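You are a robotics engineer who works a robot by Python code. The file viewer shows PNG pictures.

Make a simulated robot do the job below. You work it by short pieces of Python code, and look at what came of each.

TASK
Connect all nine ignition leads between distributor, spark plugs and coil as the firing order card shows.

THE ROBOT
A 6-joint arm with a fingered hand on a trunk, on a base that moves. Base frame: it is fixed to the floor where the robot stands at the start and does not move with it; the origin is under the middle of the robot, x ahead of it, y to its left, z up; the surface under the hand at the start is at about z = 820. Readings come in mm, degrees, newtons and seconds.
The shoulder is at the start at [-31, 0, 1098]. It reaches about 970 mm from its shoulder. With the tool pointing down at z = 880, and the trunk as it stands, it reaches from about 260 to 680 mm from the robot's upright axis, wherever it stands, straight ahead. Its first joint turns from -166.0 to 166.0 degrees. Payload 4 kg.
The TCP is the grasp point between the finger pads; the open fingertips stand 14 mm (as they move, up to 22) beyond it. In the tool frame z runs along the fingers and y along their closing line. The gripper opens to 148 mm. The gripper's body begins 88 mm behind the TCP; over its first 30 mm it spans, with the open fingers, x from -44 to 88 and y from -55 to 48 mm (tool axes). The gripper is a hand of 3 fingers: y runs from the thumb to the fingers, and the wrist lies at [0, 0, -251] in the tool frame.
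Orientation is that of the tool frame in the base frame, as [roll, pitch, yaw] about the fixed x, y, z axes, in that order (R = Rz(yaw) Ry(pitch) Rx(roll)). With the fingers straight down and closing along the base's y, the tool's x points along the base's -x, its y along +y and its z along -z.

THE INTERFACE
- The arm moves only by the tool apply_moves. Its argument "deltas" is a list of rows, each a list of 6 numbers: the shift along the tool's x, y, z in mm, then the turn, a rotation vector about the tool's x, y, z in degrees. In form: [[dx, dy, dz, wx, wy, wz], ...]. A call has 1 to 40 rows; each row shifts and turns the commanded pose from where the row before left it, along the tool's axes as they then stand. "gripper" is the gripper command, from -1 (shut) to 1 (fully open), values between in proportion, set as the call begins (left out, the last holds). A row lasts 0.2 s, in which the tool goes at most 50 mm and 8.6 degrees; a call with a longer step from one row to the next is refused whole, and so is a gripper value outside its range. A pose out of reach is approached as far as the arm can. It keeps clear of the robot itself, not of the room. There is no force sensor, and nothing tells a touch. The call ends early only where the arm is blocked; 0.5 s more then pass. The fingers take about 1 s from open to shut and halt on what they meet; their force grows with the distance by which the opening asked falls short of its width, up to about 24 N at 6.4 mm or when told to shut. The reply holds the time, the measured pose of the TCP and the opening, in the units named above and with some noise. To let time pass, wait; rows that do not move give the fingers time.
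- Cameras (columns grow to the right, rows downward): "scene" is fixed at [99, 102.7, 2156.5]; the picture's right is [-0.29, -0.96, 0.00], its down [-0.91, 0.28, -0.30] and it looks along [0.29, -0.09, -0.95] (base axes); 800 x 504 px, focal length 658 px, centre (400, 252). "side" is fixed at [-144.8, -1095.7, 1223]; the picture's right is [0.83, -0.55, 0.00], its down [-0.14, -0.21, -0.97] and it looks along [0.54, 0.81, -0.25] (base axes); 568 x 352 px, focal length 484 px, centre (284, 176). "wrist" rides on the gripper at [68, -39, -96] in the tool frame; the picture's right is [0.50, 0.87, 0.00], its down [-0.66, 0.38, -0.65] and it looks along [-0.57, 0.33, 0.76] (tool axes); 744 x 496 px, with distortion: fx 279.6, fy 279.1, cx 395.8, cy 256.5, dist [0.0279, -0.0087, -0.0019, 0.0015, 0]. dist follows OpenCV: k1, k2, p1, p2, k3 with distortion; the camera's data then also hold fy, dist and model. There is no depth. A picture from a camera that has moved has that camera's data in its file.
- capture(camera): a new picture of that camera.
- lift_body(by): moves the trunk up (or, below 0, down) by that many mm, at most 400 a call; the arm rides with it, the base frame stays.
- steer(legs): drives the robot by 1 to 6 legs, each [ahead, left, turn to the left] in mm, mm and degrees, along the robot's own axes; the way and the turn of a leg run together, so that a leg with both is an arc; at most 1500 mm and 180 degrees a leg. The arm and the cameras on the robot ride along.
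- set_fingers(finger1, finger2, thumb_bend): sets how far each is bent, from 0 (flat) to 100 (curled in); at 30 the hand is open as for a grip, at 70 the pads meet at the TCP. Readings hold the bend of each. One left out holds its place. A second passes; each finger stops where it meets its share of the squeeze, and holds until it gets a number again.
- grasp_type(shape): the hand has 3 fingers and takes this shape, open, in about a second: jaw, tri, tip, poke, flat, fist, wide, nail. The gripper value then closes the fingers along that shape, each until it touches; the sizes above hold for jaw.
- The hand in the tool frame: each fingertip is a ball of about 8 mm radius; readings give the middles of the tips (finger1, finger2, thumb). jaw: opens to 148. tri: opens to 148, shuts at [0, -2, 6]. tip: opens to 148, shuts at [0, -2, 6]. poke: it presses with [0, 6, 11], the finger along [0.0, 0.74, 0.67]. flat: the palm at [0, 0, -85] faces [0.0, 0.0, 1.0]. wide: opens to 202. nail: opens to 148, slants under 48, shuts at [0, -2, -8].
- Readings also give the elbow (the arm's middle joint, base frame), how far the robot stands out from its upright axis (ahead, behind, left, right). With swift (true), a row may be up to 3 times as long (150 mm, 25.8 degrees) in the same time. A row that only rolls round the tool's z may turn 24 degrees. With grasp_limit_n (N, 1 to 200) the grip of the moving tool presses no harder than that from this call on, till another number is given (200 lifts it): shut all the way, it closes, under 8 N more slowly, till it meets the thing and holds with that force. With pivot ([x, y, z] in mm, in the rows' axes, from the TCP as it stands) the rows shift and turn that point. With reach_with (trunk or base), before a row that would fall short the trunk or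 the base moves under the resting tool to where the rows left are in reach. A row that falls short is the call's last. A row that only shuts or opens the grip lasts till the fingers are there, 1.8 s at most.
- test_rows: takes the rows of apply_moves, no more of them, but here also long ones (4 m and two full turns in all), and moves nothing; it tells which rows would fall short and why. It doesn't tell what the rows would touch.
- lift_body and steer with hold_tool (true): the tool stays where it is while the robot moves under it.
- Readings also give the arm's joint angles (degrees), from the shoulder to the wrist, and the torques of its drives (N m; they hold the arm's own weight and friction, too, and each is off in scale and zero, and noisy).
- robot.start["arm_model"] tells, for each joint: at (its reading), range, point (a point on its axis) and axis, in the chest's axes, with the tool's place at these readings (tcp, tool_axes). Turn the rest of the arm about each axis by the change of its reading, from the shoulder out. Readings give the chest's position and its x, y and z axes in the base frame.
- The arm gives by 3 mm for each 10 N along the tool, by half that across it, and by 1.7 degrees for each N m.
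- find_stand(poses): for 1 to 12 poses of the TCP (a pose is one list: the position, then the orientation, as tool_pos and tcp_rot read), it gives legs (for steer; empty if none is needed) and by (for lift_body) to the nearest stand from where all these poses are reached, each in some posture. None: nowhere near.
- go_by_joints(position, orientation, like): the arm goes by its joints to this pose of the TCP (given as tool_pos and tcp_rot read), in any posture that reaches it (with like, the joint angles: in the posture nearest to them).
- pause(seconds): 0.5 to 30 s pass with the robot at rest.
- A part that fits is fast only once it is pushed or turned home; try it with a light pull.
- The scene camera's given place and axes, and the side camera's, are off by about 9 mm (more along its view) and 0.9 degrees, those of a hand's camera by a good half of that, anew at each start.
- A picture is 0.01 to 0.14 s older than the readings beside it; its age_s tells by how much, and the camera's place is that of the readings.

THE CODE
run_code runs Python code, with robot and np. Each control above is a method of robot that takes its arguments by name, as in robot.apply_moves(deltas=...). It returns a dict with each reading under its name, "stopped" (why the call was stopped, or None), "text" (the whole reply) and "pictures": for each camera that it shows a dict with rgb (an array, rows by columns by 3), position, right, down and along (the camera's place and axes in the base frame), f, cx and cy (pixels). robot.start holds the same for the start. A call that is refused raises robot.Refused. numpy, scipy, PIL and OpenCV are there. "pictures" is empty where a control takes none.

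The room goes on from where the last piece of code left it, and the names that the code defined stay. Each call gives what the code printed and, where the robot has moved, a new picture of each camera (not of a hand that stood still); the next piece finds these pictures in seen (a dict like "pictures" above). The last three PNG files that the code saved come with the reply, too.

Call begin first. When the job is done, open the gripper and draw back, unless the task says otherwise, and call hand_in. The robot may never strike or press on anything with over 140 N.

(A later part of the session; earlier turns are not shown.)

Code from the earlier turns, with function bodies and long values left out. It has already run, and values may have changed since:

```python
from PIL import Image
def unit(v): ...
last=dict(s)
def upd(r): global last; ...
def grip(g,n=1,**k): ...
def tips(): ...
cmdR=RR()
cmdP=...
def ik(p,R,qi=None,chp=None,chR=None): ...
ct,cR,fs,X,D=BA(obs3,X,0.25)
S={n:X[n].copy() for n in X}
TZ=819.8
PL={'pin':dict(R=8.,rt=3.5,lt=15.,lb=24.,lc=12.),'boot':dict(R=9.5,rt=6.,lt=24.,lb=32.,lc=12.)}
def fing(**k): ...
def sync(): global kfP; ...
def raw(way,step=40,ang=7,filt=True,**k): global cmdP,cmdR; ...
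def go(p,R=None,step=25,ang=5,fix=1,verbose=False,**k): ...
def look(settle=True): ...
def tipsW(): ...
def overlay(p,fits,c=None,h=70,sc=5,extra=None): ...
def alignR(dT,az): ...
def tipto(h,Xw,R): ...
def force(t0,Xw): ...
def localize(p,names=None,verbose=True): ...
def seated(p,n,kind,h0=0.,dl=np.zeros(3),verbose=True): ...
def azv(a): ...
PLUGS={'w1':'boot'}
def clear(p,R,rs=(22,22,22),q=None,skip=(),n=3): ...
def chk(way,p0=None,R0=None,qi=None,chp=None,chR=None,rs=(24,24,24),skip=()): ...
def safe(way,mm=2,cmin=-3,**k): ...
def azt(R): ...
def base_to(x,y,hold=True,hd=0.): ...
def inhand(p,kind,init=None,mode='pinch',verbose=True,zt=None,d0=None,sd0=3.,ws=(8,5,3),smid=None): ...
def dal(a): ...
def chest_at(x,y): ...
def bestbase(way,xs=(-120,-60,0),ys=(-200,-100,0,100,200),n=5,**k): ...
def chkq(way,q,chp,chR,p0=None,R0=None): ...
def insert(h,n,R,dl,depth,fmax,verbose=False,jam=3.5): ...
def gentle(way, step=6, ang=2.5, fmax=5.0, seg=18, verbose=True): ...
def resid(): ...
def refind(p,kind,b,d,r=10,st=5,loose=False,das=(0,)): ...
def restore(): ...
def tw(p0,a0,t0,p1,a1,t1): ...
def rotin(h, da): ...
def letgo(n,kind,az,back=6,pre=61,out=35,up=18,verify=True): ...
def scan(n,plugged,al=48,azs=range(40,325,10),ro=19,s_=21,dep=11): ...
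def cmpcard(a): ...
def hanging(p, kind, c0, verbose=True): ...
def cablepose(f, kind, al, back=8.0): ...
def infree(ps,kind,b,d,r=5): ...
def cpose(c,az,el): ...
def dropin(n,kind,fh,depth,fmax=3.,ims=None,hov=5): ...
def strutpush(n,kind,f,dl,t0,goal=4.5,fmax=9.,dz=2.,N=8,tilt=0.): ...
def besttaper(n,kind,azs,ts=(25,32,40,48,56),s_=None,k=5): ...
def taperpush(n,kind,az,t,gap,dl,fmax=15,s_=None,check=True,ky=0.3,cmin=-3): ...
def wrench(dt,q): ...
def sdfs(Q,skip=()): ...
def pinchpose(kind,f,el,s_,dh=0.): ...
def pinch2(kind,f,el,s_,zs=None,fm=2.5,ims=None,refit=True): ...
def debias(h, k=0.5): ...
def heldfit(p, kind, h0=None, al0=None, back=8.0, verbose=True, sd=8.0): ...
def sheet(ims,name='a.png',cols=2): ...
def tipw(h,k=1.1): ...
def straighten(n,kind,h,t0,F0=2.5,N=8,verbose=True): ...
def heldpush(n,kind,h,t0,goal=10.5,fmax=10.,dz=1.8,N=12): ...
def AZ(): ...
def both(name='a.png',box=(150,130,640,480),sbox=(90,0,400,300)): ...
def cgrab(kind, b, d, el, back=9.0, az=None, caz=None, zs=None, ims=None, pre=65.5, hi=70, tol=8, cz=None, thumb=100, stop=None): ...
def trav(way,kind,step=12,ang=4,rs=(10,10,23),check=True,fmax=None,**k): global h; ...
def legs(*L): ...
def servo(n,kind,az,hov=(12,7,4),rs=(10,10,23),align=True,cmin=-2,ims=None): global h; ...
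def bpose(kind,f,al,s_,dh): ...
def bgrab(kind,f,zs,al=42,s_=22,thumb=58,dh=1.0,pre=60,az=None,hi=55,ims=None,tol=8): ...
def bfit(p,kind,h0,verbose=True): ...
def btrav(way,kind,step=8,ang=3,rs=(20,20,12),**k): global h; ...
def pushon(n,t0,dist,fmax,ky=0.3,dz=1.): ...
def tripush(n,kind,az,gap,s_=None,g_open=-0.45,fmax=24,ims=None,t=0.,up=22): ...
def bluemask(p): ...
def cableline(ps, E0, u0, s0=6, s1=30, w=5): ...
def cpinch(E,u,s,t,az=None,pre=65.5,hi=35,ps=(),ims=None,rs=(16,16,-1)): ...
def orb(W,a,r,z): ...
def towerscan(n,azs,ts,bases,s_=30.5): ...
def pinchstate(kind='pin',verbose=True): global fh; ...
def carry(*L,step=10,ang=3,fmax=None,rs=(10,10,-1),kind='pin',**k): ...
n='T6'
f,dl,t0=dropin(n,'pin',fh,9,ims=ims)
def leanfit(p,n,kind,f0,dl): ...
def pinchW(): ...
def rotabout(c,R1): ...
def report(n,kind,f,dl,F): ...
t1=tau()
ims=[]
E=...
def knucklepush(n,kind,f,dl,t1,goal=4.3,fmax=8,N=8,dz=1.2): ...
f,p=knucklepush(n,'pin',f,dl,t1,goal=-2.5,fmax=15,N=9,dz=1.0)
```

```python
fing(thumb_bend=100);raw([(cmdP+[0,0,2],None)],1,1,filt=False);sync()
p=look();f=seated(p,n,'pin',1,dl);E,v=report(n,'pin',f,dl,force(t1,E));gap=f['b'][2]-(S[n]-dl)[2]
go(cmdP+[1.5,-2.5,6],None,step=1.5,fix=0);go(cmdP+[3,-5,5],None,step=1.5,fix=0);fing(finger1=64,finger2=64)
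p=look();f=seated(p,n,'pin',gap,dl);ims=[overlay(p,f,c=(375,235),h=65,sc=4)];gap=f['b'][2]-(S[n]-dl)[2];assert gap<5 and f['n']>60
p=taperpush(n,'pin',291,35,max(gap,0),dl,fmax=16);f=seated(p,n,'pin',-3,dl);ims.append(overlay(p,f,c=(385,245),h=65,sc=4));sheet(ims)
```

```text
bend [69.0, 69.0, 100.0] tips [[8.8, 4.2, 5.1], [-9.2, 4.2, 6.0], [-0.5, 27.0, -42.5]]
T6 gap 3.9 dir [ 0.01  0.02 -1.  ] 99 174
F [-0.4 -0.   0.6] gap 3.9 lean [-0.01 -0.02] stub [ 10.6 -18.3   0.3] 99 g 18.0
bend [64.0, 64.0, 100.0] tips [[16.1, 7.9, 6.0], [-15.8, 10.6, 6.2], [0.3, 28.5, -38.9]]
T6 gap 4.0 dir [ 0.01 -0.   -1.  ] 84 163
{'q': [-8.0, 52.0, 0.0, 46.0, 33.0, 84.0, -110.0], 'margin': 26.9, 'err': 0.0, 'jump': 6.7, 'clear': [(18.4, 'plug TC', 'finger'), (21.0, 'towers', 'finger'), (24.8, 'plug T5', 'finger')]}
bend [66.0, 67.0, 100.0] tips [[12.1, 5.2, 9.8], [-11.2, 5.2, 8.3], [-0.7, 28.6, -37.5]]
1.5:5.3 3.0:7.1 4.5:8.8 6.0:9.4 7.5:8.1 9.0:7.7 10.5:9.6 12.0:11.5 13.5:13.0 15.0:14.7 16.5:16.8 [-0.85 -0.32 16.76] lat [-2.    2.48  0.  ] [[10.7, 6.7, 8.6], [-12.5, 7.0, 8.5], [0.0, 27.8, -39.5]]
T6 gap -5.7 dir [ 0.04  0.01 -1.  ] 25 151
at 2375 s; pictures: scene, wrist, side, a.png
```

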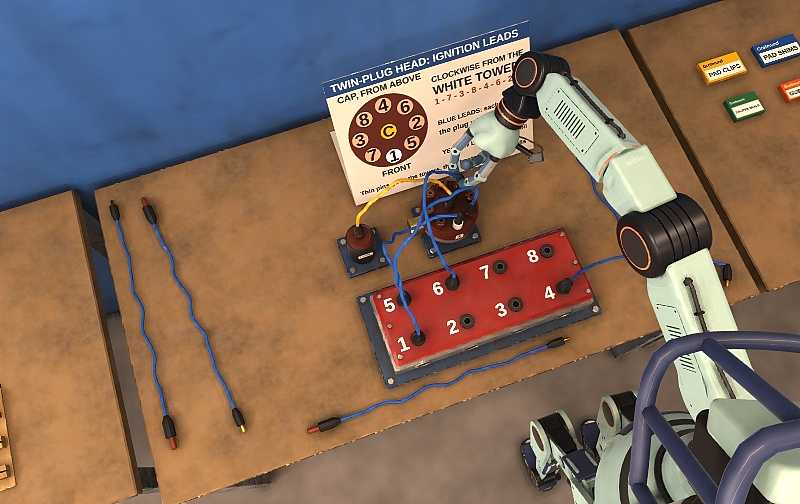

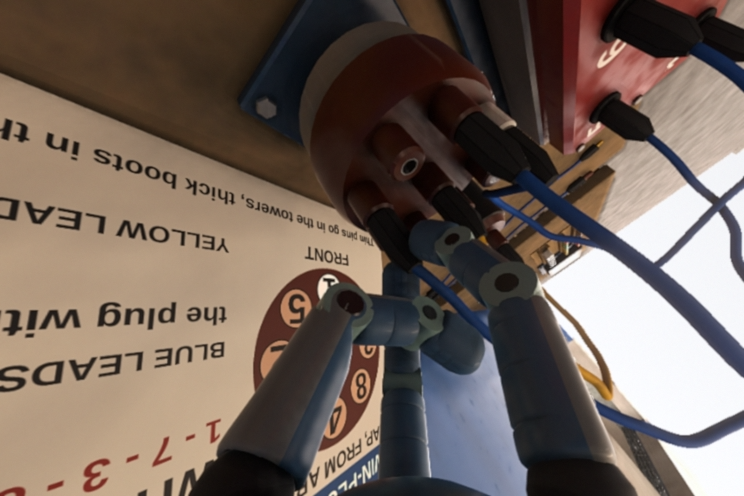

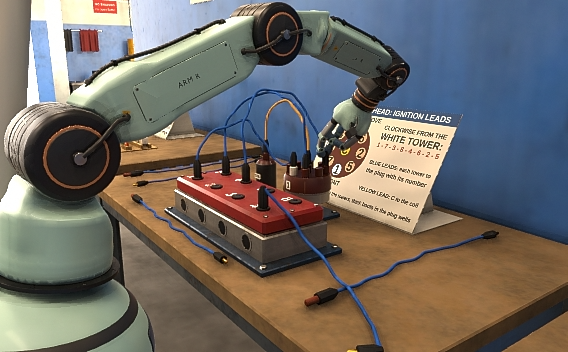

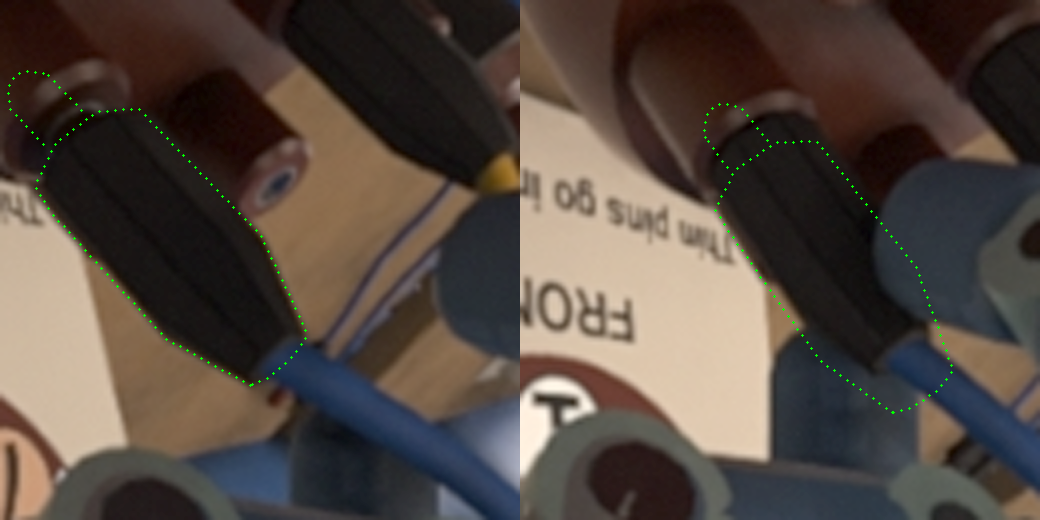

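```python
ok,im=letgo(n,'pin',291,back=8);Image.fromarray(im).save('a.png')
print(gentle(legs((cmdP+azv(285)*60+[0,0,40],288,30),((520,-330,1130),275,15)),step=10,seg=25,fmax=4));print(PLUGS)
```

```text
bend [61.0, 61.0, 100.0] tips [[21.1, 11.4, 5.2], [-21.3, 11.9, 5.8], [-0.1, 27.6, -39.3]]
felt [0.6, 0.3, 0.5, 0.3]
T6 gap -0.5 dir [ 0.01 -0.   -1.  ] 65 121
felt [1.1, 0.8, 0.8, 0.9, 0.9, 0.8, 0.6, 0.9, 0.7]
True
{'w1': 'boot', 'T1': 'pin', 'w5': 'boot', 'T5': 'pin', 'w4': 'boot', 'TC': 'pin', 'K': 'pin', 'w6': 'boot', 'T6': 'pin'}
at 2391 s; pictures: scene, wrist, side, a.png
```

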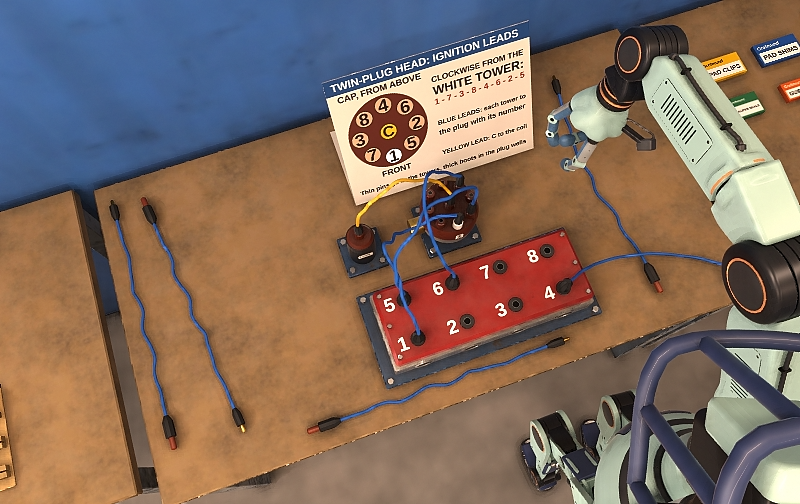

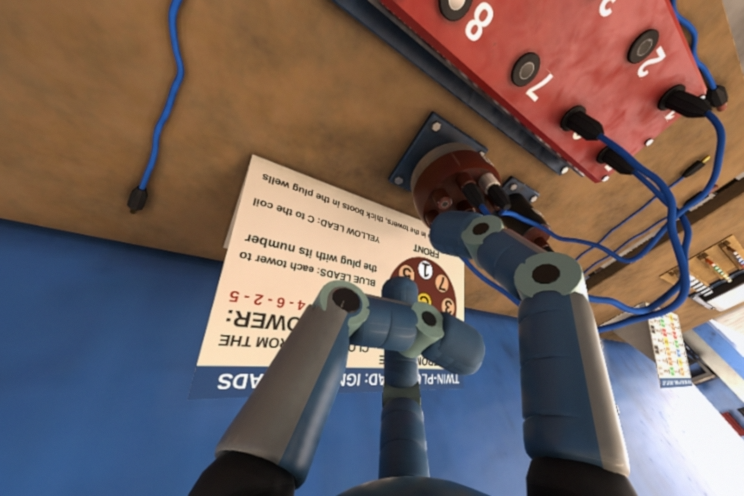

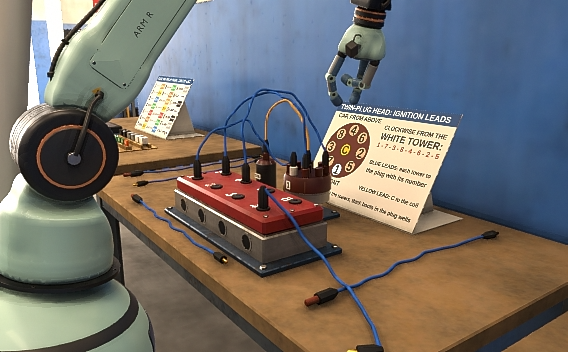

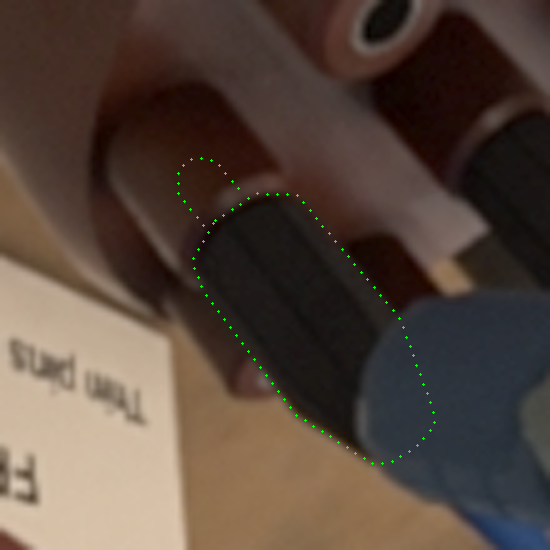

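```python
way=legs(((400,-340,1200),270,0));print(safe(way));print(gentle(way,step=14,seg=50,fmax=4,verbose=False))
base_to(-200,-400,hold=False);print(cmdP)
base_to(-240,60,hold=False);print(cmdP,last['joint angles'])
fing(finger1=50,finger2=50);fing(thumb_bend=58);fing(finger1=60,finger2=60)
f=dict(b=np.array([220,231,TZ+9.4]),d=azv(91));pp,Rp=bpose('boot',f,42,22,1.0);a,t=azt(Rp)
way=legs(((220,190,1120),170,0),((220,200,980),100,-20),(pp+[0,0,55],a,t),(pp,a,t),(pp+[10,-150,45],a,t+15))
print(bestbase(way,xs=(-150,-220,-290),ys=(-100,0,100,200,300),n=6))
```

```text
{'q': [-10.0, 1.0, 0.0, 89.0, -1.0, 82.0, -81.0], 'margin': 33.1, 'err': 0.0, 'jump': 3.8, 'clear': [(189.9, 'plug T5', 'finger'), (201.6, 'plug T6', 'finger'), (204.3, 'plug w4', 'finger')]}
True
base [-195.6, -399.8, 0.3] None []
[ 210.09 -333.47 1199.92]
base [-241.3, 55.6, 0.2] None []
[ 169.17  115.58 1199.14] [-9.5, 0.2, 0.0, 89.4, -1.3, 81.5, -80.8]
bend [50.0, 50.0, 99.0] tips [[38.3, 22.0, 5.7], [-38.8, 21.9, 6.2], [-0.5, 27.9, -38.5]]
bend [50.0, 50.0, 86.0] tips [[38.9, 22.2, 5.7], [-38.8, 21.9, 6.2], [0.2, -9.6, -3.1]]
bend [60.0, 60.0, 56.0] tips [[22.4, 13.1, 6.0], [-22.8, 12.6, 6.7], [0.0, -31.8, 5.1]]
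[(34, -150, 300, [43.0, 40.0, 0.0, 91.0, 31.0, 70.0, 28.0]), (34, -220, 200, [30.0, 39.0, 0.0, 92.0, 36.0, 66.0, 37.0]), (34, -220, 100, [20.0, 34.0, 0.0, 102.0, 41.0, 58.0, 40.0]), (34, -220, 0, [9.0, 31.0, 0.0, 107.0, 46.0, 50.0, 44.0]), (33, -220, 300, [38.0, 47.0, 0.0, 77.0, 31.0, 75.0, 35.0]), (32, -220, -100, [-3.0, 30.0, 0.0, 108.0, 51.0, 44.0, 51.0])]
at 2405 s; pictures: scene, wrist, side
```

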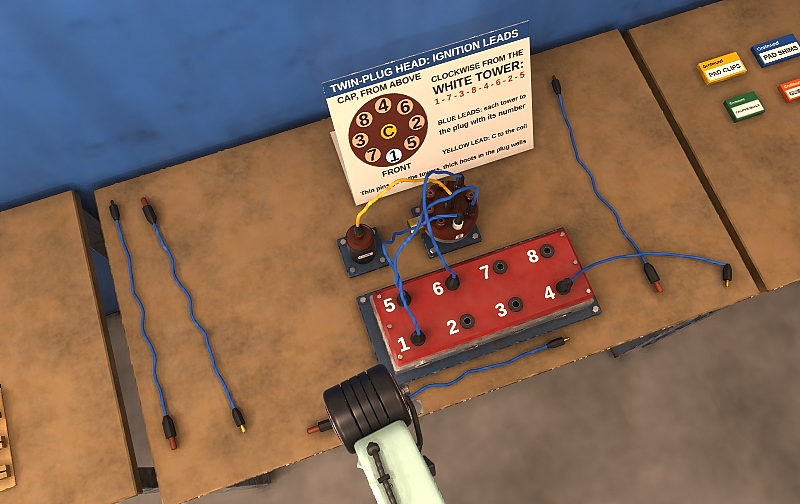

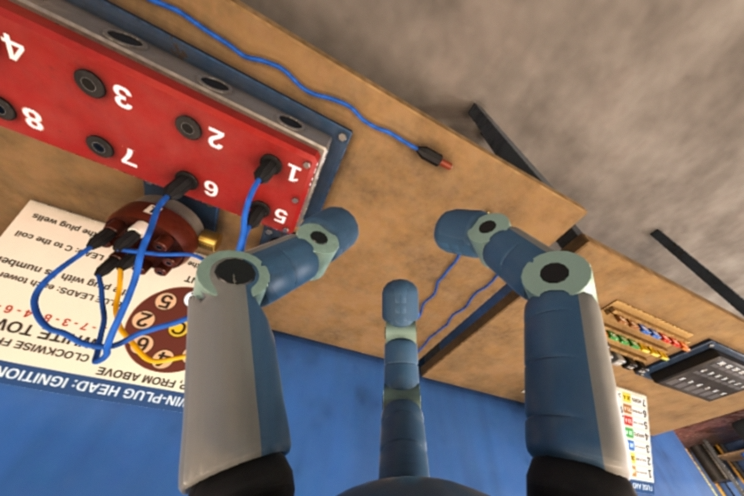

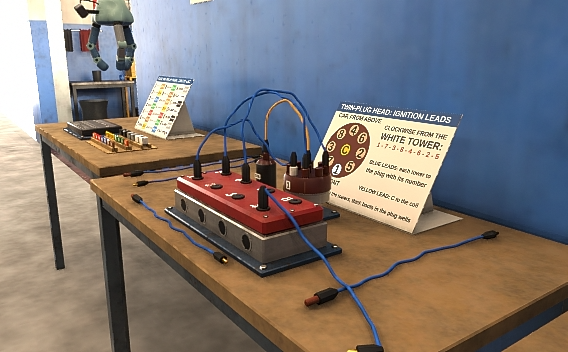

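```python
way=legs(((220,190,1120),170,0),((220,200,980),100,-20),(pp+[0,0,70],a,t));print(safe(way,rs=(26,26,31)))
for w in way: go(*w,step=20,ang=6,fix=0)
go(cmdP-[0,0,3],None,fix=1);p=look();f=refind(p,'boot',f['b'],f['d'],r=5)
ims=[];g=bgrab('boot',f,TZ,ims=ims,hi=45)
go(cmdP+[0,0,4],None,step=1.5,fix=0);fing(thumb_bend=68);go(cmdP+[0,-3,14],None,step=3,fix=0)
p=look();h=inhand(p,'boot',mode='two',d0=dal(40),sd0=10);ims.append(overlay(h['q'],h,c=(400,245),h=70,sc=4));sheet(ims)
```

```text
{'q': [3.0, 33.0, 0.0, 106.0, 62.0, 58.0, 39.0], 'margin': 34.2, 'err': 0.0, 'jump': 10.2, 'clear': [(61.4, 'head', 'finger'), (70.3, 'table', 'finger'), (83.5, 'plug w1', 'palm')]}
on table [218.1  239.61 829.28] [ 0.02  1.   -0.  ] roll 18 51 158 0.33
bend [60.0, 60.0, 56.0] tips [[22.4, 13.1, 6.0], [-22.8, 12.6, 6.7], [0.0, -31.8, 5.1]]
{'q': [2.0, 41.0, 0.0, 106.0, 69.0, 53.0, 31.0], 'margin': 39.4, 'err': 0.0, 'jump': 4.6, 'clear': [(3.4, 'table', 'finger'), (42.0, 'head', 'palm'), (48.6, 'plug w1', 'wrist')]}
fit [219.2  233.47 829.02] [-0.04  1.    0.01] az 92.1 tilt 0.6 roll 1 114 203 0.19
down True [0.51 1.13 1.12] left 0.0
bend [63.0, 64.0, 56.0] tips [[17.3, 9.8, 7.8], [-14.9, 9.6, 8.7], [0.0, -31.8, 5.1]]
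gap 32.2 height [ 9.05  8.59 41.77]
bend [63.0, 63.0, 68.0] tips [[17.3, 9.8, 7.8], [-14.9, 10.2, 8.8], [0.1, -12.4, 5.8]]
in hand: tip [  1.48 -22.54  42.26] al 44.3 yaw 1.6 s 23.3 off [ 1.1 -0.3 -0.3] n 140 212 rms 0.24 tipd [17.2, 15.0, 18.2] | W [219.74 256.56 847.49] [-0.01  1.    0.04]
at 2432 s; pictures: scene, wrist, side, a.png
```

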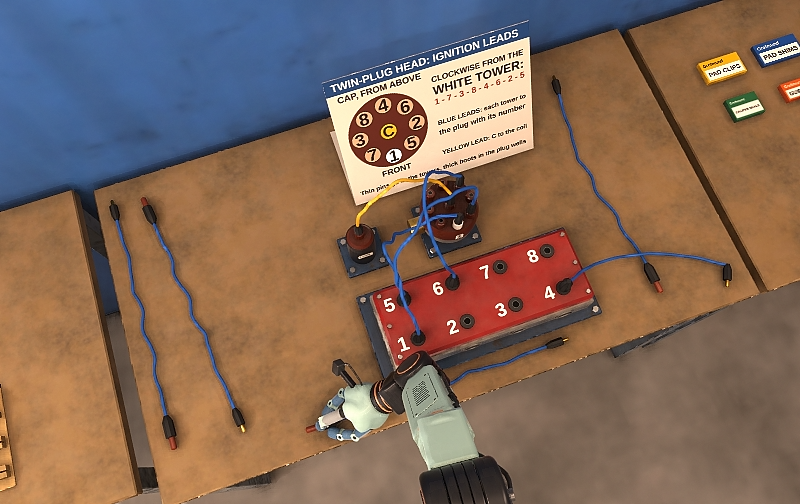

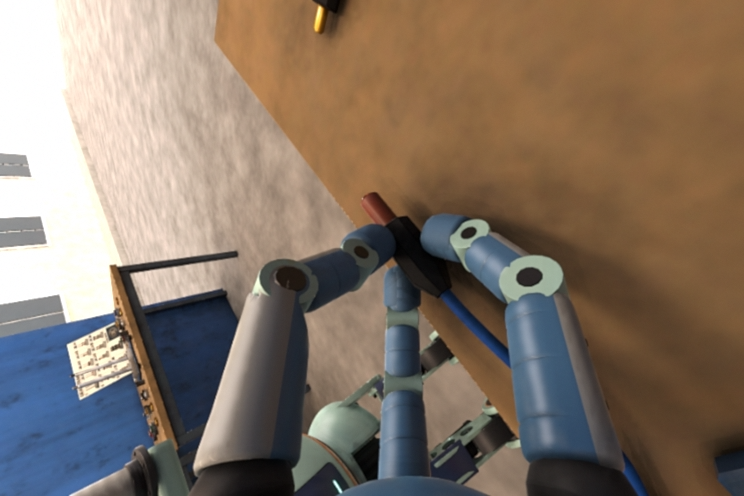

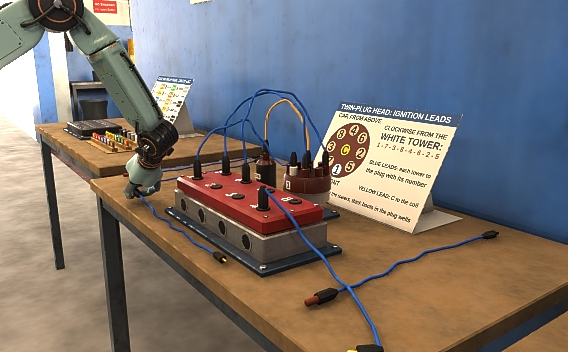

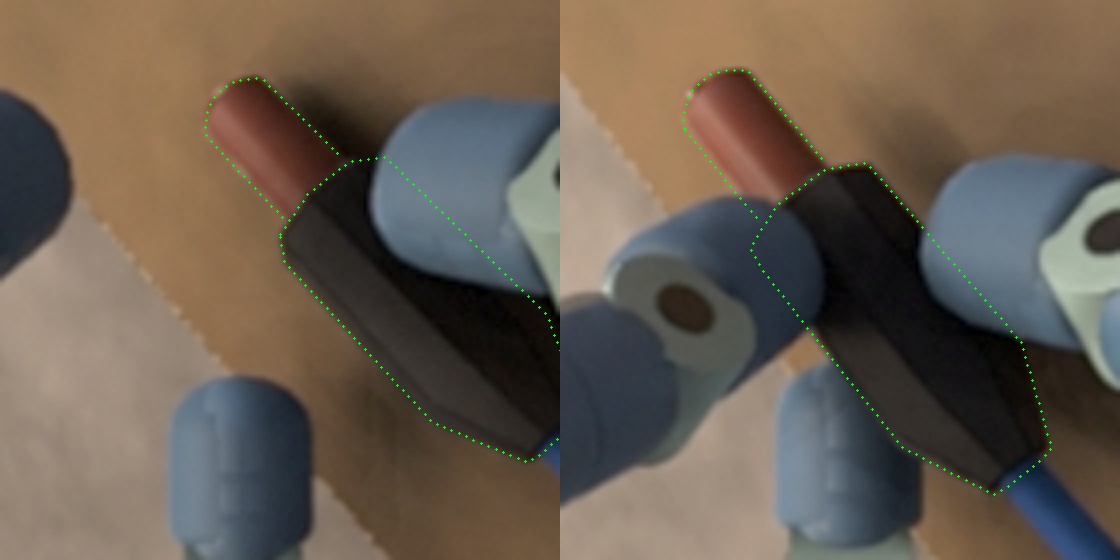

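```python
way=legs(((226,150,865),95,-42),((226,100,890),102,-32),((224,40,930),125,-10))
btrav(way,'boot');print(tips())
```

```text
Traceback (most recent call last):
  File "code238", line 2, in <module>
    btrav(way,'boot');print(tips())
    ~~~~~^^^^^^^^^^^^
  File "code215", line 5, in btrav
    print(safe(way,rs=rs,**k))
          ~~~~^^^^^^^^^^^^^^^
  File "code54", line 53, in safe
    if c['margin']<mm or c['err']>1 or c['jump']>35 or c['clear'][0][0]<cmin: raise RuntimeError('unsafe '+str(c))
                                                                              ^^^^^^^^^^^^^^^^^^^^^^^^^^^^^^^^^^^^
RuntimeError: unsafe {'q': [6.0, 26.0, 0.0, 99.0, 10.0, 54.0, 43.0], 'margin': 44.1, 'err': 0.0, 'jump': 7.8, 'clear': [(-6.4, 'head', 'finger'), (22.0, 'table', 'finger'), (28.4, 'plug w1', 'finger')]}
at 2432 s; pictures: none, as the robot has not moved
```

```python
way=legs(((222,150,880),95,-42),((220,100,925),102,-30),((220,40,955),125,-10))
btrav(way,'boot',cmin=5);print(tips())
```

```text
{'q': [6.0, 23.0, 0.0, 99.0, 10.0, 57.0, 43.0], 'margin': 43.7, 'err': 0.0, 'jump': 6.0, 'clear': [(12.2, 'head', 'finger'), (27.0, 'table', 'finger'), (41.4, 'plug w1', 'finger')]}
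in hand: tip [  1.06 -22.64  42.87] al 44.9 yaw 1.8 s 23.8 off [ 1.6 -0.8 -0.9] n 141 211 rms 0.28 tipd [17.8, 14.5, 18.9] | W [217.43 194.81 863.35] [-0.05  1.   -0.05]
in hand: tip [  1.6  -23.89  41.09] al 46.9 yaw 2.0 s 23.4 off [ 1.2 -0.5 -0.6] n 129 216 rms 0.29 tipd [17.4, 14.9, 17.9] | W [213.47 141.86 901.44] [-0.17  0.96 -0.23]
in hand: tip [  0.58 -22.99  42.66] al 45.1 yaw 0.9 s 23.9 off [ 1.4 -0.7 -0.8] n 136 211 rms 0.27 tipd [17.5, 14.7, 18.7] | W [203.11  64.94 917.12] [-0.46  0.68 -0.57]
[[ 17.3   9.8   7.8]
 [-14.9  10.2   8.8]
 [  0.1 -12.4   5.8]]
at 2439 s; pictures: scene, wrist, side
```

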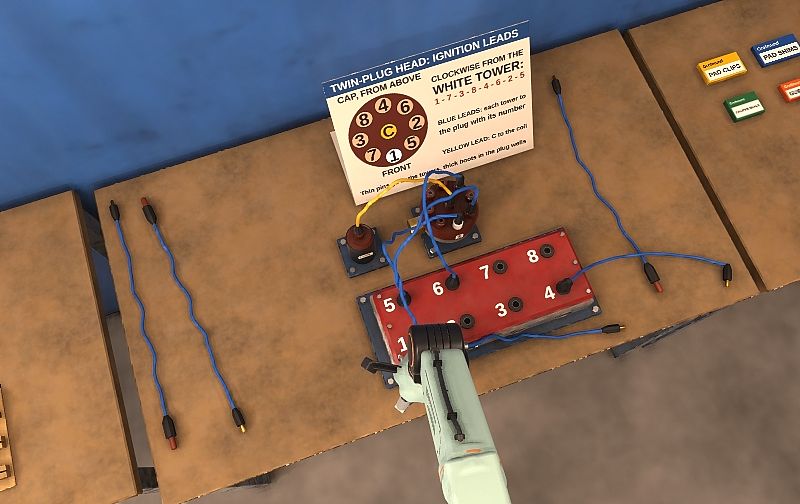

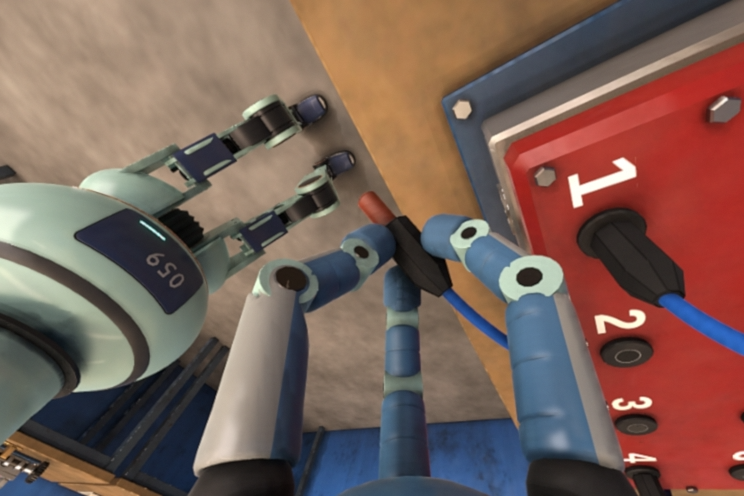

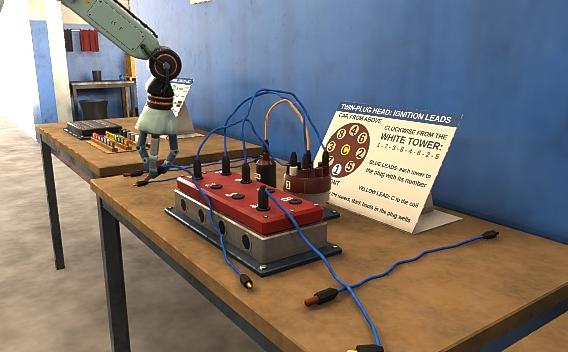

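```python
R=alignR(h['d'],158);pe=tipto(h,S['w2']+[0,0,12],R)
way=legs(((228,-40,980),146,14),((275,-85,988),156,32))+[(pe,R)]
print(chk(way+[(pe-[0,0,34],R)],rs=(20,20,12)))
btrav(way,'boot',cmin=2);print(tips())
```

```text
{'q': [11.0, 20.0, 0.0, 121.0, -152.0, 16.0, 162.0], 'margin': 10.2, 'err': 0.0, 'jump': 58.8, 'clear': [(7.0, 'head', 'finger'), (36.9, 'plug w1', 'finger'), (59.2, 'plug w6', 'finger')]}
Traceback (most recent call last):
  File "code240", line 4, in <module>
    btrav(way,'boot',cmin=2);print(tips())
    ~~~~~^^^^^^^^^^^^^^^^^^^
  File "code215", line 5, in btrav
    print(safe(way,rs=rs,**k))
          ~~~~^^^^^^^^^^^^^^^
  File "code54", line 53, in safe
    if c['margin']<mm or c['err']>1 or c['jump']>35 or c['clear'][0][0]<cmin: raise RuntimeError('unsafe '+str(c))
                                                                              ^^^^^^^^^^^^^^^^^^^^^^^^^^^^^^^^^^^^
RuntimeError: unsafe {'q': [11.0, 16.0, 0.0, 120.0, -142.0, 12.0, 151.0], 'margin': 20.9, 'err': 0.0, 'jump': 58.8, 'clear': [(39.0, 'plug w1', 'finger'), (39.9, 'head', 'finger'), (64.0, 'plug w6', 'finger')]}
at 2439 s; pictures: none, as the robot has not moved
```

```python
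W2=way+[(pe-[0,0,34],R)]
for o in bestbase(W2,xs=(-180,-250,-320),ys=(-450,-350,-250,-150,250,350),n=8):
    c1,cR_=chest_at(o[1],o[2]);q_=ik(cmdP,cmdR,None,c1,cR_)[0];print(o,chkq(W2,q_,c1,cR_))
```

```text
(49, -250, -350, [-38.0, 34.0, 0.0, 97.0, -76.0, 45.0, 117.0]) {'q': [-38.0, 34.0, 0.0, 97.0, -76.0, 45.0, 117.0], 'margin': 50.177743501368795, 'err': 0.03401516260758599, 'jump': 22.571848052091845}
(46, -180, -450, [-51.0, 38.0, 0.0, 92.0, -69.0, 54.0, 120.0]) {'q': [-51.0, 38.0, 0.0, 92.0, -69.0, 54.0, 120.0], 'margin': 50.90715703181202, 'err': 0.035526910118326635, 'jump': 18.119677312671058}
(43, -320, -250, [-25.0, 34.0, 0.0, 95.0, -79.0, 35.0, 110.0]) {'q': [-25.0, 34.0, 0.0, 95.0, -79.0, 35.0, 110.0], 'margin': 50.06301203775715, 'err': 0.045716648359620034, 'jump': 28.202014099165282}
(38, -180, -350, [-43.0, 29.0, 0.0, 109.0, -79.0, 47.0, 127.0]) {'q': [-43.0, 29.0, 0.0, 109.0, -79.0, 47.0, 127.0], 'margin': 38.24560922864136, 'err': 0.04532516367651203, 'jump': 21.57270989906754}
(38, -250, -450, [-46.0, 43.0, 0.0, 80.0, -66.0, 53.0, 110.0]) {'q': [-46.0, 43.0, 0.0, 80.0, -66.0, 53.0, 110.0], 'margin': 40.9393114996288, 'err': 0.03503311685172262, 'jump': 18.666104022187497}
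(37, -320, -350, [-34.0, 41.0, 0.0, 82.0, -69.0, 44.0, 105.0]) {'q': [-34.0, 41.0, 0.0, 82.0, -69.0, 44.0, 105.0], 'margin': 41.442734545256855, 'err': 0.029854574236744508, 'jump': 22.280871621389707}
(34, -250, -250, [-29.0, 27.0, 0.0, 109.0, -87.0, 37.0, 124.0]) {'q': [-29.0, 27.0, 0.0, 109.0, -87.0, 37.0, 124.0], 'margin': 38.062387582490686, 'err': 0.02064223743601647, 'jump': 28.702121327056673}
(32, -320, -150, [-15.0, 30.0, 0.0, 103.0, -90.0, 27.0, 116.0]) {'q': [-15.0, 30.0, 0.0, 103.0, -90.0, 27.0, 116.0], 'margin': 44.4221123614749, 'err': 0.024021350214416475, 'jump': 37.66682978231711}
at 2439 s; pictures: none, as the robot has not moved
```

```python
base_to(-270,-330);p=look(False);h=bfit(p,'boot',h);HS=[h]
if btrav(way[:-1],'boot',cmin=2):
    HS.append(h);R=alignR(h['d'],158);pe=tipto(h,S['w2']+[0,0,10],R);btrav([(pe,R)],'boot',step=5,cmin=2);HS.append(h)
go(cmdP-[0,0,1],None,fix=1);p=look();dl=localize(p);h=bfit(p,'boot',h);HS.append(h);print(tips())
Image.fromarray(overlay(h['q'],h,c=(390,225),h=70,sc=5)).save('a.png')
```

```text
base [-269.0, -335.1, -0.7] None []
in hand: tip [  2.22 -25.08  40.2 ] al 49.0 yaw 2.7 s 23.7 off [ 1.3 -0.7 -0.8] n 141 216 rms 0.23 tipd [17.4, 14.8, 17.7] | W [205.31  57.   919.85] [-0.45  0.74 -0.51]
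{'q': [-36.0, 29.0, 0.0, 91.0, -48.0, 45.0, 91.0], 'margin': 50.1, 'err': 0.0, 'jump': 9.7, 'clear': [(34.3, 'plug w1', 'finger'), (39.2, 'head', 'finger'), (95.0, 'plug w6', 'finger')]}
in hand: tip [  2.81 -25.21  40.12] al 49.9 yaw 3.6 s 23.7 off [ 1.4 -1.  -1.3] n 138 217 rms 0.27 tipd [17.6, 14.7, 18.0] | W [217.74 -30.   935.06] [-0.45  0.38 -0.81]
in hand: tip [  1.43 -22.51  43.07] al 44.0 yaw 1.4 s 23.9 off [ 0.9 -0.5 -0.5] n 120 211 rms 0.20 tipd [17.1, 15.2, 18.6] | W [277.32 -83.5  938.99] [-0.19  0.11 -0.98]
{'q': [-37.0, 32.0, 0.0, 93.0, -69.0, 45.0, 107.0], 'margin': 54.4, 'err': 0.0, 'jump': 10.9, 'clear': [(39.7, 'head', 'finger'), (55.1, 'plug w1', 'finger'), (63.1, 'plug w6', 'finger')]}
in hand: tip [  3.83 -23.68  41.56] al 46.2 yaw 4.4 s 23.7 off [ 1.  -0.4 -0.6] n 148 217 rms 0.20 tipd [17.1, 15.0, 18.0] | W [320.75 -95.   934.11] [-0.01  0.06 -1.  ]
rings [('w2', [-0.4, 0.5])] -> true minus believed [ 0.1  -0.13  0.25]
in hand: tip [  3.72 -23.58  41.66] al 46.0 yaw 4.3 s 23.7 off [ 1.  -0.4 -0.6] n 145 217 rms 0.21 tipd [17.1, 15.0, 18.1] | W [320.67 -94.93 933.28] [-0.01  0.06 -1.  ]
[[ 17.3   9.8   7.8]
 [-14.9  10.2   8.8]
 [  0.1 -12.4   5.8]]
at 2457 s; pictures: scene, wrist, side, a.png
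```

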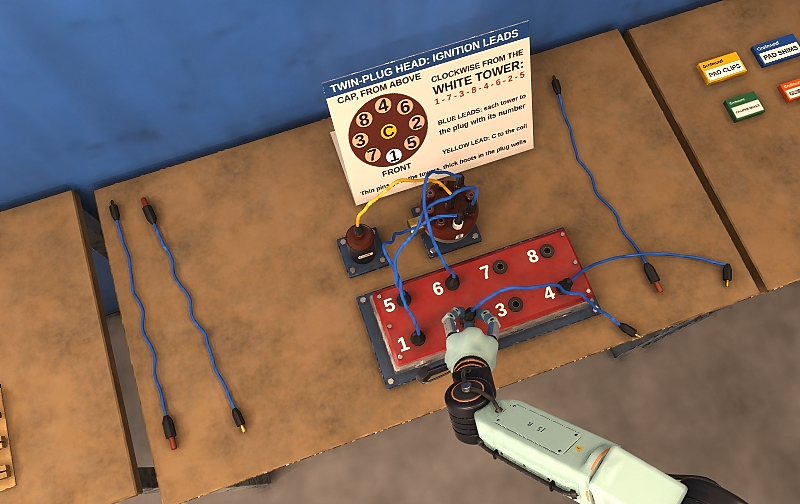

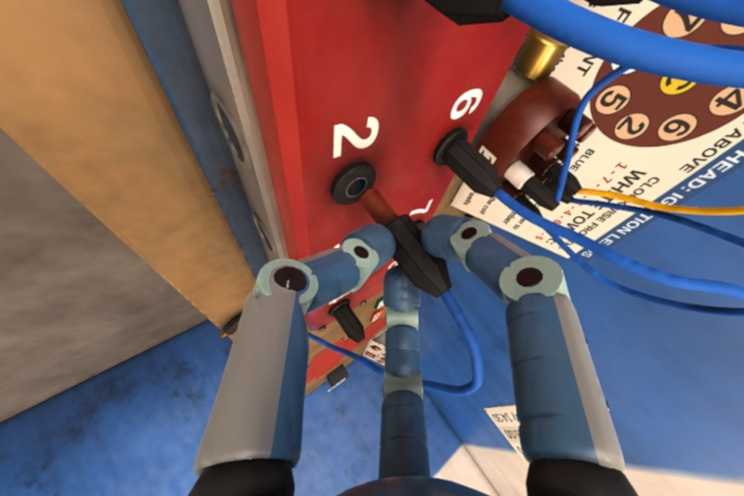

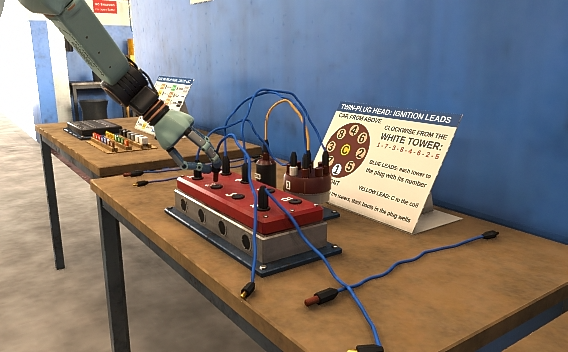

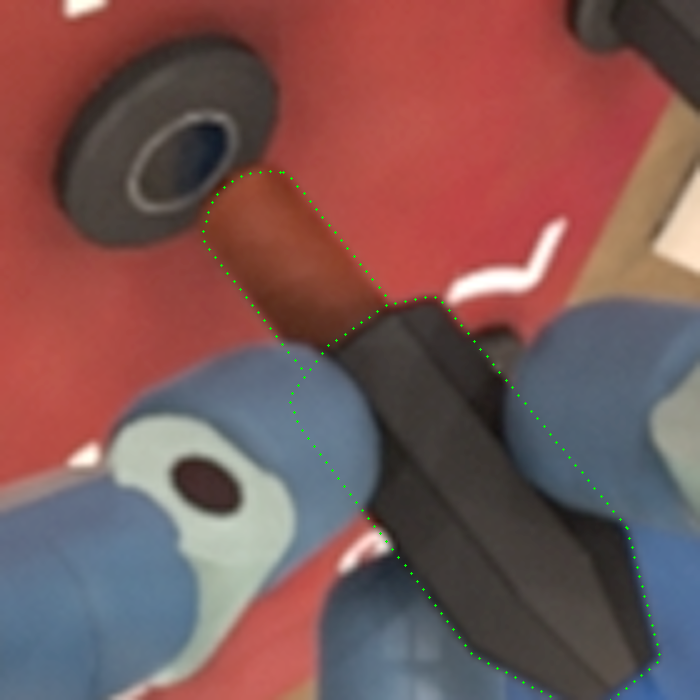

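```python
n='w2';h=dict(h,tip=0.8*h['tip']+0.2*HS[-3]['tip'],d=unit(0.6*h['d']+0.4*HS[-3]['d']));R=alignR(h['d'],158)
print(safe([(tipto(h,S[n]-[0,0,22],R),R)],rs=(20,20,12),cmin=-2))
res,t0,tg=insert(h,n,R,dl,22,12);p=look(False);f=seated(p,n,'boot',4,dl)
Image.fromarray(overlay(p,f,c=(400,235),h=70,sc=5)).save('a.png')
```

```text
{'q': [-37.0, 36.0, 0.0, 93.0, -74.0, 46.0, 111.0], 'margin': 54.1, 'err': 0.0, 'jump': 3.9, 'clear': [(6.8, 'head', 'finger'), (35.6, 'plug w1', 'finger'), (58.7, 'plug w6', 'finger')]}
done -2:-0.5 -0:0.3 0:-0.5 2:-0.2 2:0.0 4:1.3 4:1.3 6:2.1 6:0.3 8:0.2 8:0.1 10:1.7 10:1.8 12:2.1 12:2.1 14:2.5 14:2.3 16:2.4 16:1.8 18:2.0 18:1.9 20:2.4 20:2.5 22:2.8 F [ 0.56 -0.81  2.82] [[16.5, 10.4, 7.5], [-14.3, 11.0, 9.2], [0.1, -12.4, 5.8]]
w2 gap 7.7 dir [-0.07  0.08 -0.99] 120 219
at 2471 s; pictures: scene, wrist, side, a.png
```

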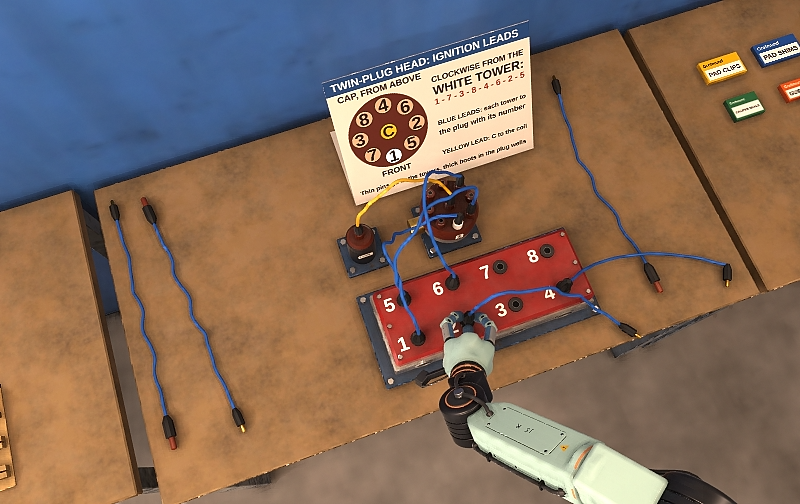

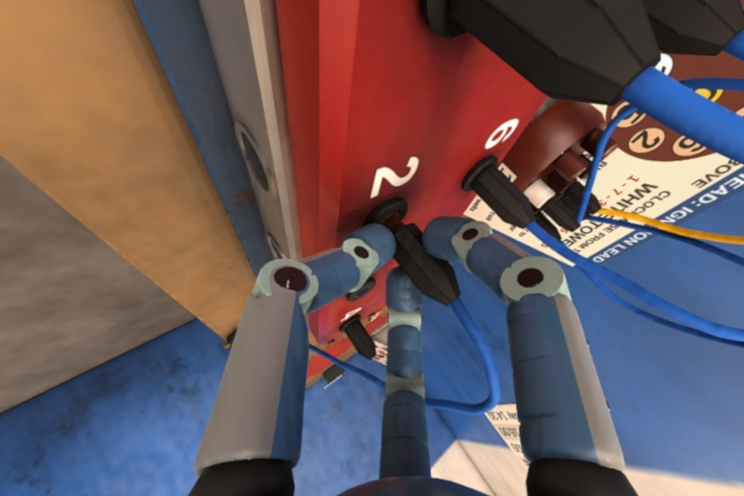

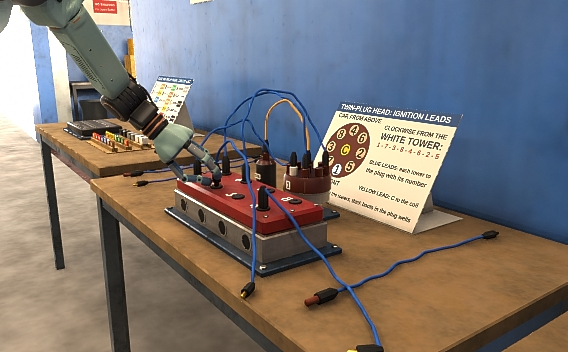

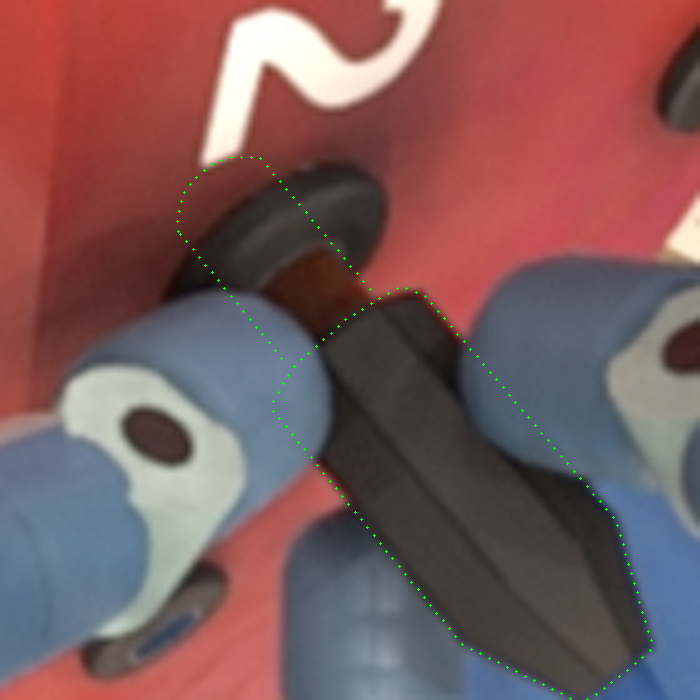

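```python
fing(finger1=60,finger2=60);go(cmdP+azv(158)*3+[0,0,12],None,step=2,fix=0);sync();grip(-0.45,3);print(resid(),tipsW()[:,2])
ims=[];f=tripush('w2','boot',182,7.7,ims=ims,t=6);sheet(ims)
```

```text
bend [60.0, 60.0, 68.0] tips [[22.7, 14.3, 6.2], [-23.3, 13.2, 7.7], [0.1, -12.4, 5.8]]
0.22841469031568398 [965.58 967.96 937.15]
w2 gap 6.8 dir [-0.09  0.11 -0.99] 112 181
closed [-0.99 -0.83  0.41] [[13.0, 7.5, 6.5], [-12.8, 8.3, 5.5], [-0.1, -13.9, 5.8]]
1:1.3 2:2.6 3:3.0 4:4.1 5:5.3 6:5.3 7:6.5 8:8.5 9:9.1 10:7.6 11:6.8 12:6.5 13:7.1 14:7.2 15:7.9 16:8.7 17:10.8 18:12.0 19:13.6 20:14.7 [-0.53  0.24 14.73] lat [-1.04 -0.1   0.  ] [[13.0, 7.5, 6.5], [-12.8, 8.3, 5.5], [-0.2, -13.3, 4.7]]
w2 gap 1.3 dir [ 0.04 -0.04 -1.  ] 80 148
at 2499 s; pictures: scene, wrist, side, a.png
```

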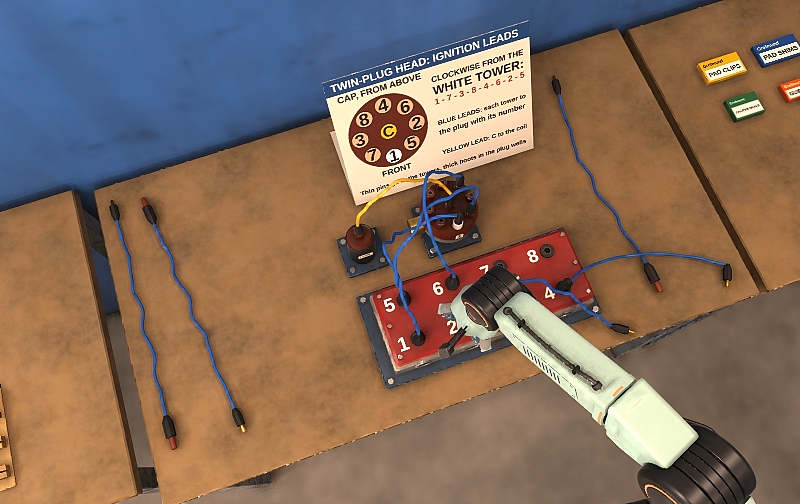

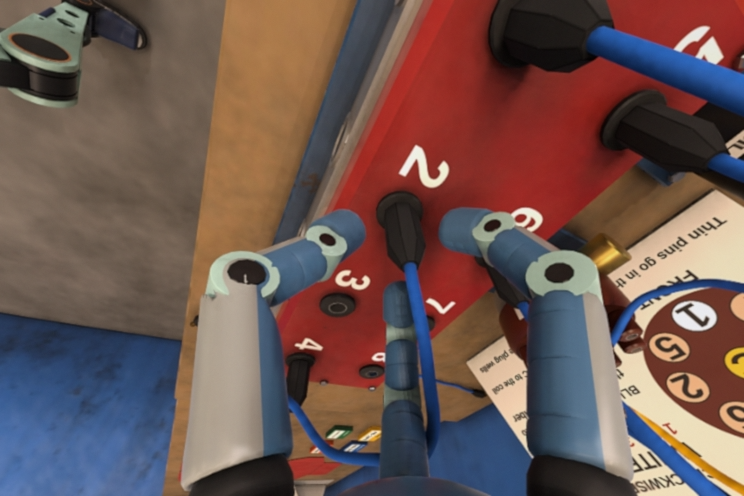

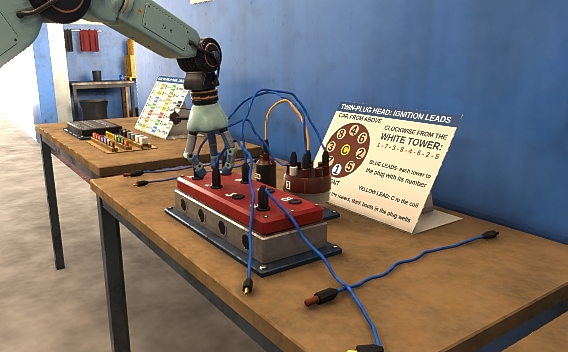

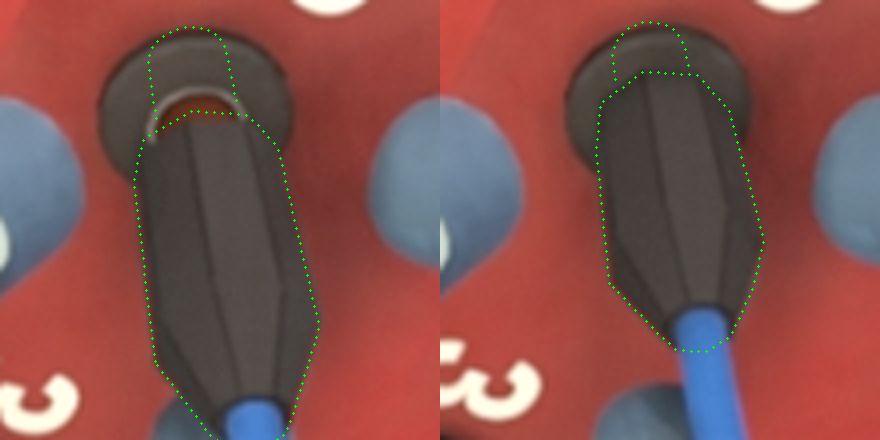

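```python
print(gentle(legs((cmdP+[-8,8,50],182,6),(cmdP+[-25,5,110],190,10)),step=8,seg=25,fmax=3.5))
way=legs(((235,-110,1040),205,25),((240,-120,985),215,48));print(safe(way,rs=(28,28,28)));print(gentle(way,step=8,ang=4,seg=25,fmax=3.5,verbose=False))
go(cmdP+[0,0,2],None,fix=1);p=look();dl=localize(p);fs=[seated(p,k,'boot',0,dl) for k in ('w2','w1','w6')]
sheet([overlay(p,f_,h=45,sc=5) for f_ in fs],cols=3)
```

```text
felt [0.5, 0.6, 0.3, 0.6, 0.6, 0.7]
True
Traceback (most recent call last):
  File "code245", line 2, in <module>
    way=legs(((235,-110,1040),205,25),((240,-120,985),215,48));print(safe(way,rs=(28,28,28)));print(gentle(way,step=8,ang=4,seg=25,fmax=3.5,verbose=False))
                                                                     ~~~~^^^^^^^^^^^^^^^^^^^
  File "code54", line 53, in safe
    if c['margin']<mm or c['err']>1 or c['jump']>35 or c['clear'][0][0]<cmin: raise RuntimeError('unsafe '+str(c))
                                                                              ^^^^^^^^^^^^^^^^^^^^^^^^^^^^^^^^^^^^
RuntimeError: unsafe {'q': [-17.0, 16.0, 0.0, 123.0, 138.0, 18.0, -154.0], 'margin': 17.8, 'err': 0.0, 'jump': 91.1, 'clear': [(52.4, 'plug w2', 'finger'), (59.2, 'head', 'finger'), (107.5, 'plug w1', 'finger')]}
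at 2505 s; pictures: scene, wrist, side
```

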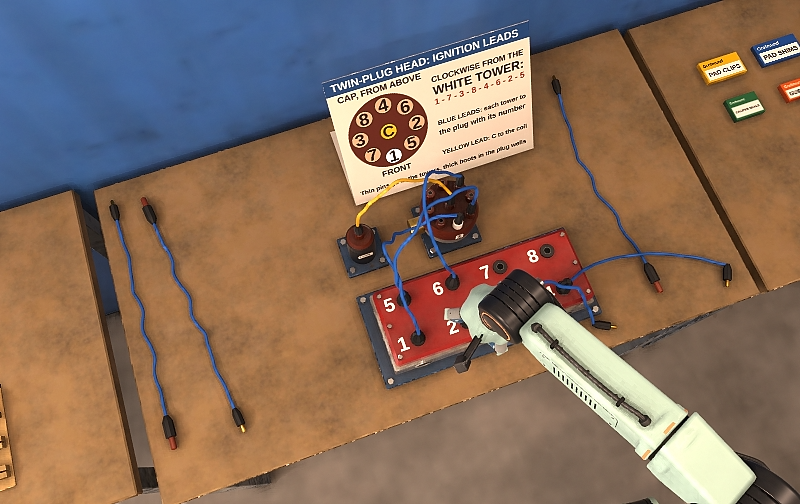

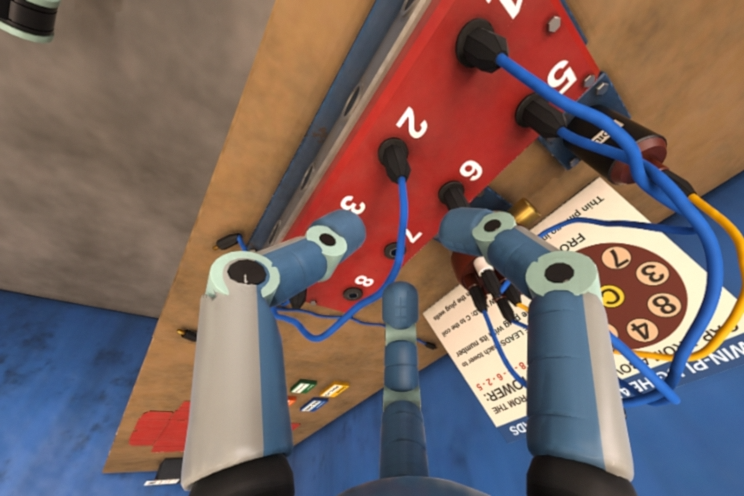

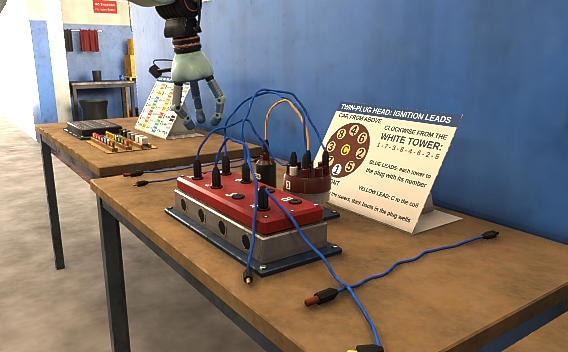

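```python
way=legs(((245,-115,1045),178,22),((255,-135,975),165,45));print(safe(way,rs=(28,28,28)));print(gentle(way,step=8,ang=4,seg=25,fmax=3.5,verbose=False))
go(cmdP+[0,0,2],None,fix=1);p=look();dl=localize(p);fs=[seated(p,k,'boot',0,dl) for k in ('w2','w6')]
sheet([overlay(p,f_,h=55,sc=5) for f_ in fs],cols=2)
```

```text
{'q': [-35.0, 23.0, 0.0, 113.0, -87.0, 36.0, 122.0], 'margin': 34.4, 'err': 0.0, 'jump': 22.1, 'clear': [(34.8, 'plug w2', 'finger'), (44.4, 'head', 'finger'), (101.0, 'plug w1', 'finger')]}
True
rings [('w3', [-1.3, 0.3])] -> true minus believed [0.58 0.34 0.36]
w2 gap -0.3 dir [-0.01  0.   -1.  ] 100 201
w6 gap 0.0 dir [ 0.01 -0.01 -1.  ] 85 165
at 2513 s; pictures: scene, wrist, side, a.png
```

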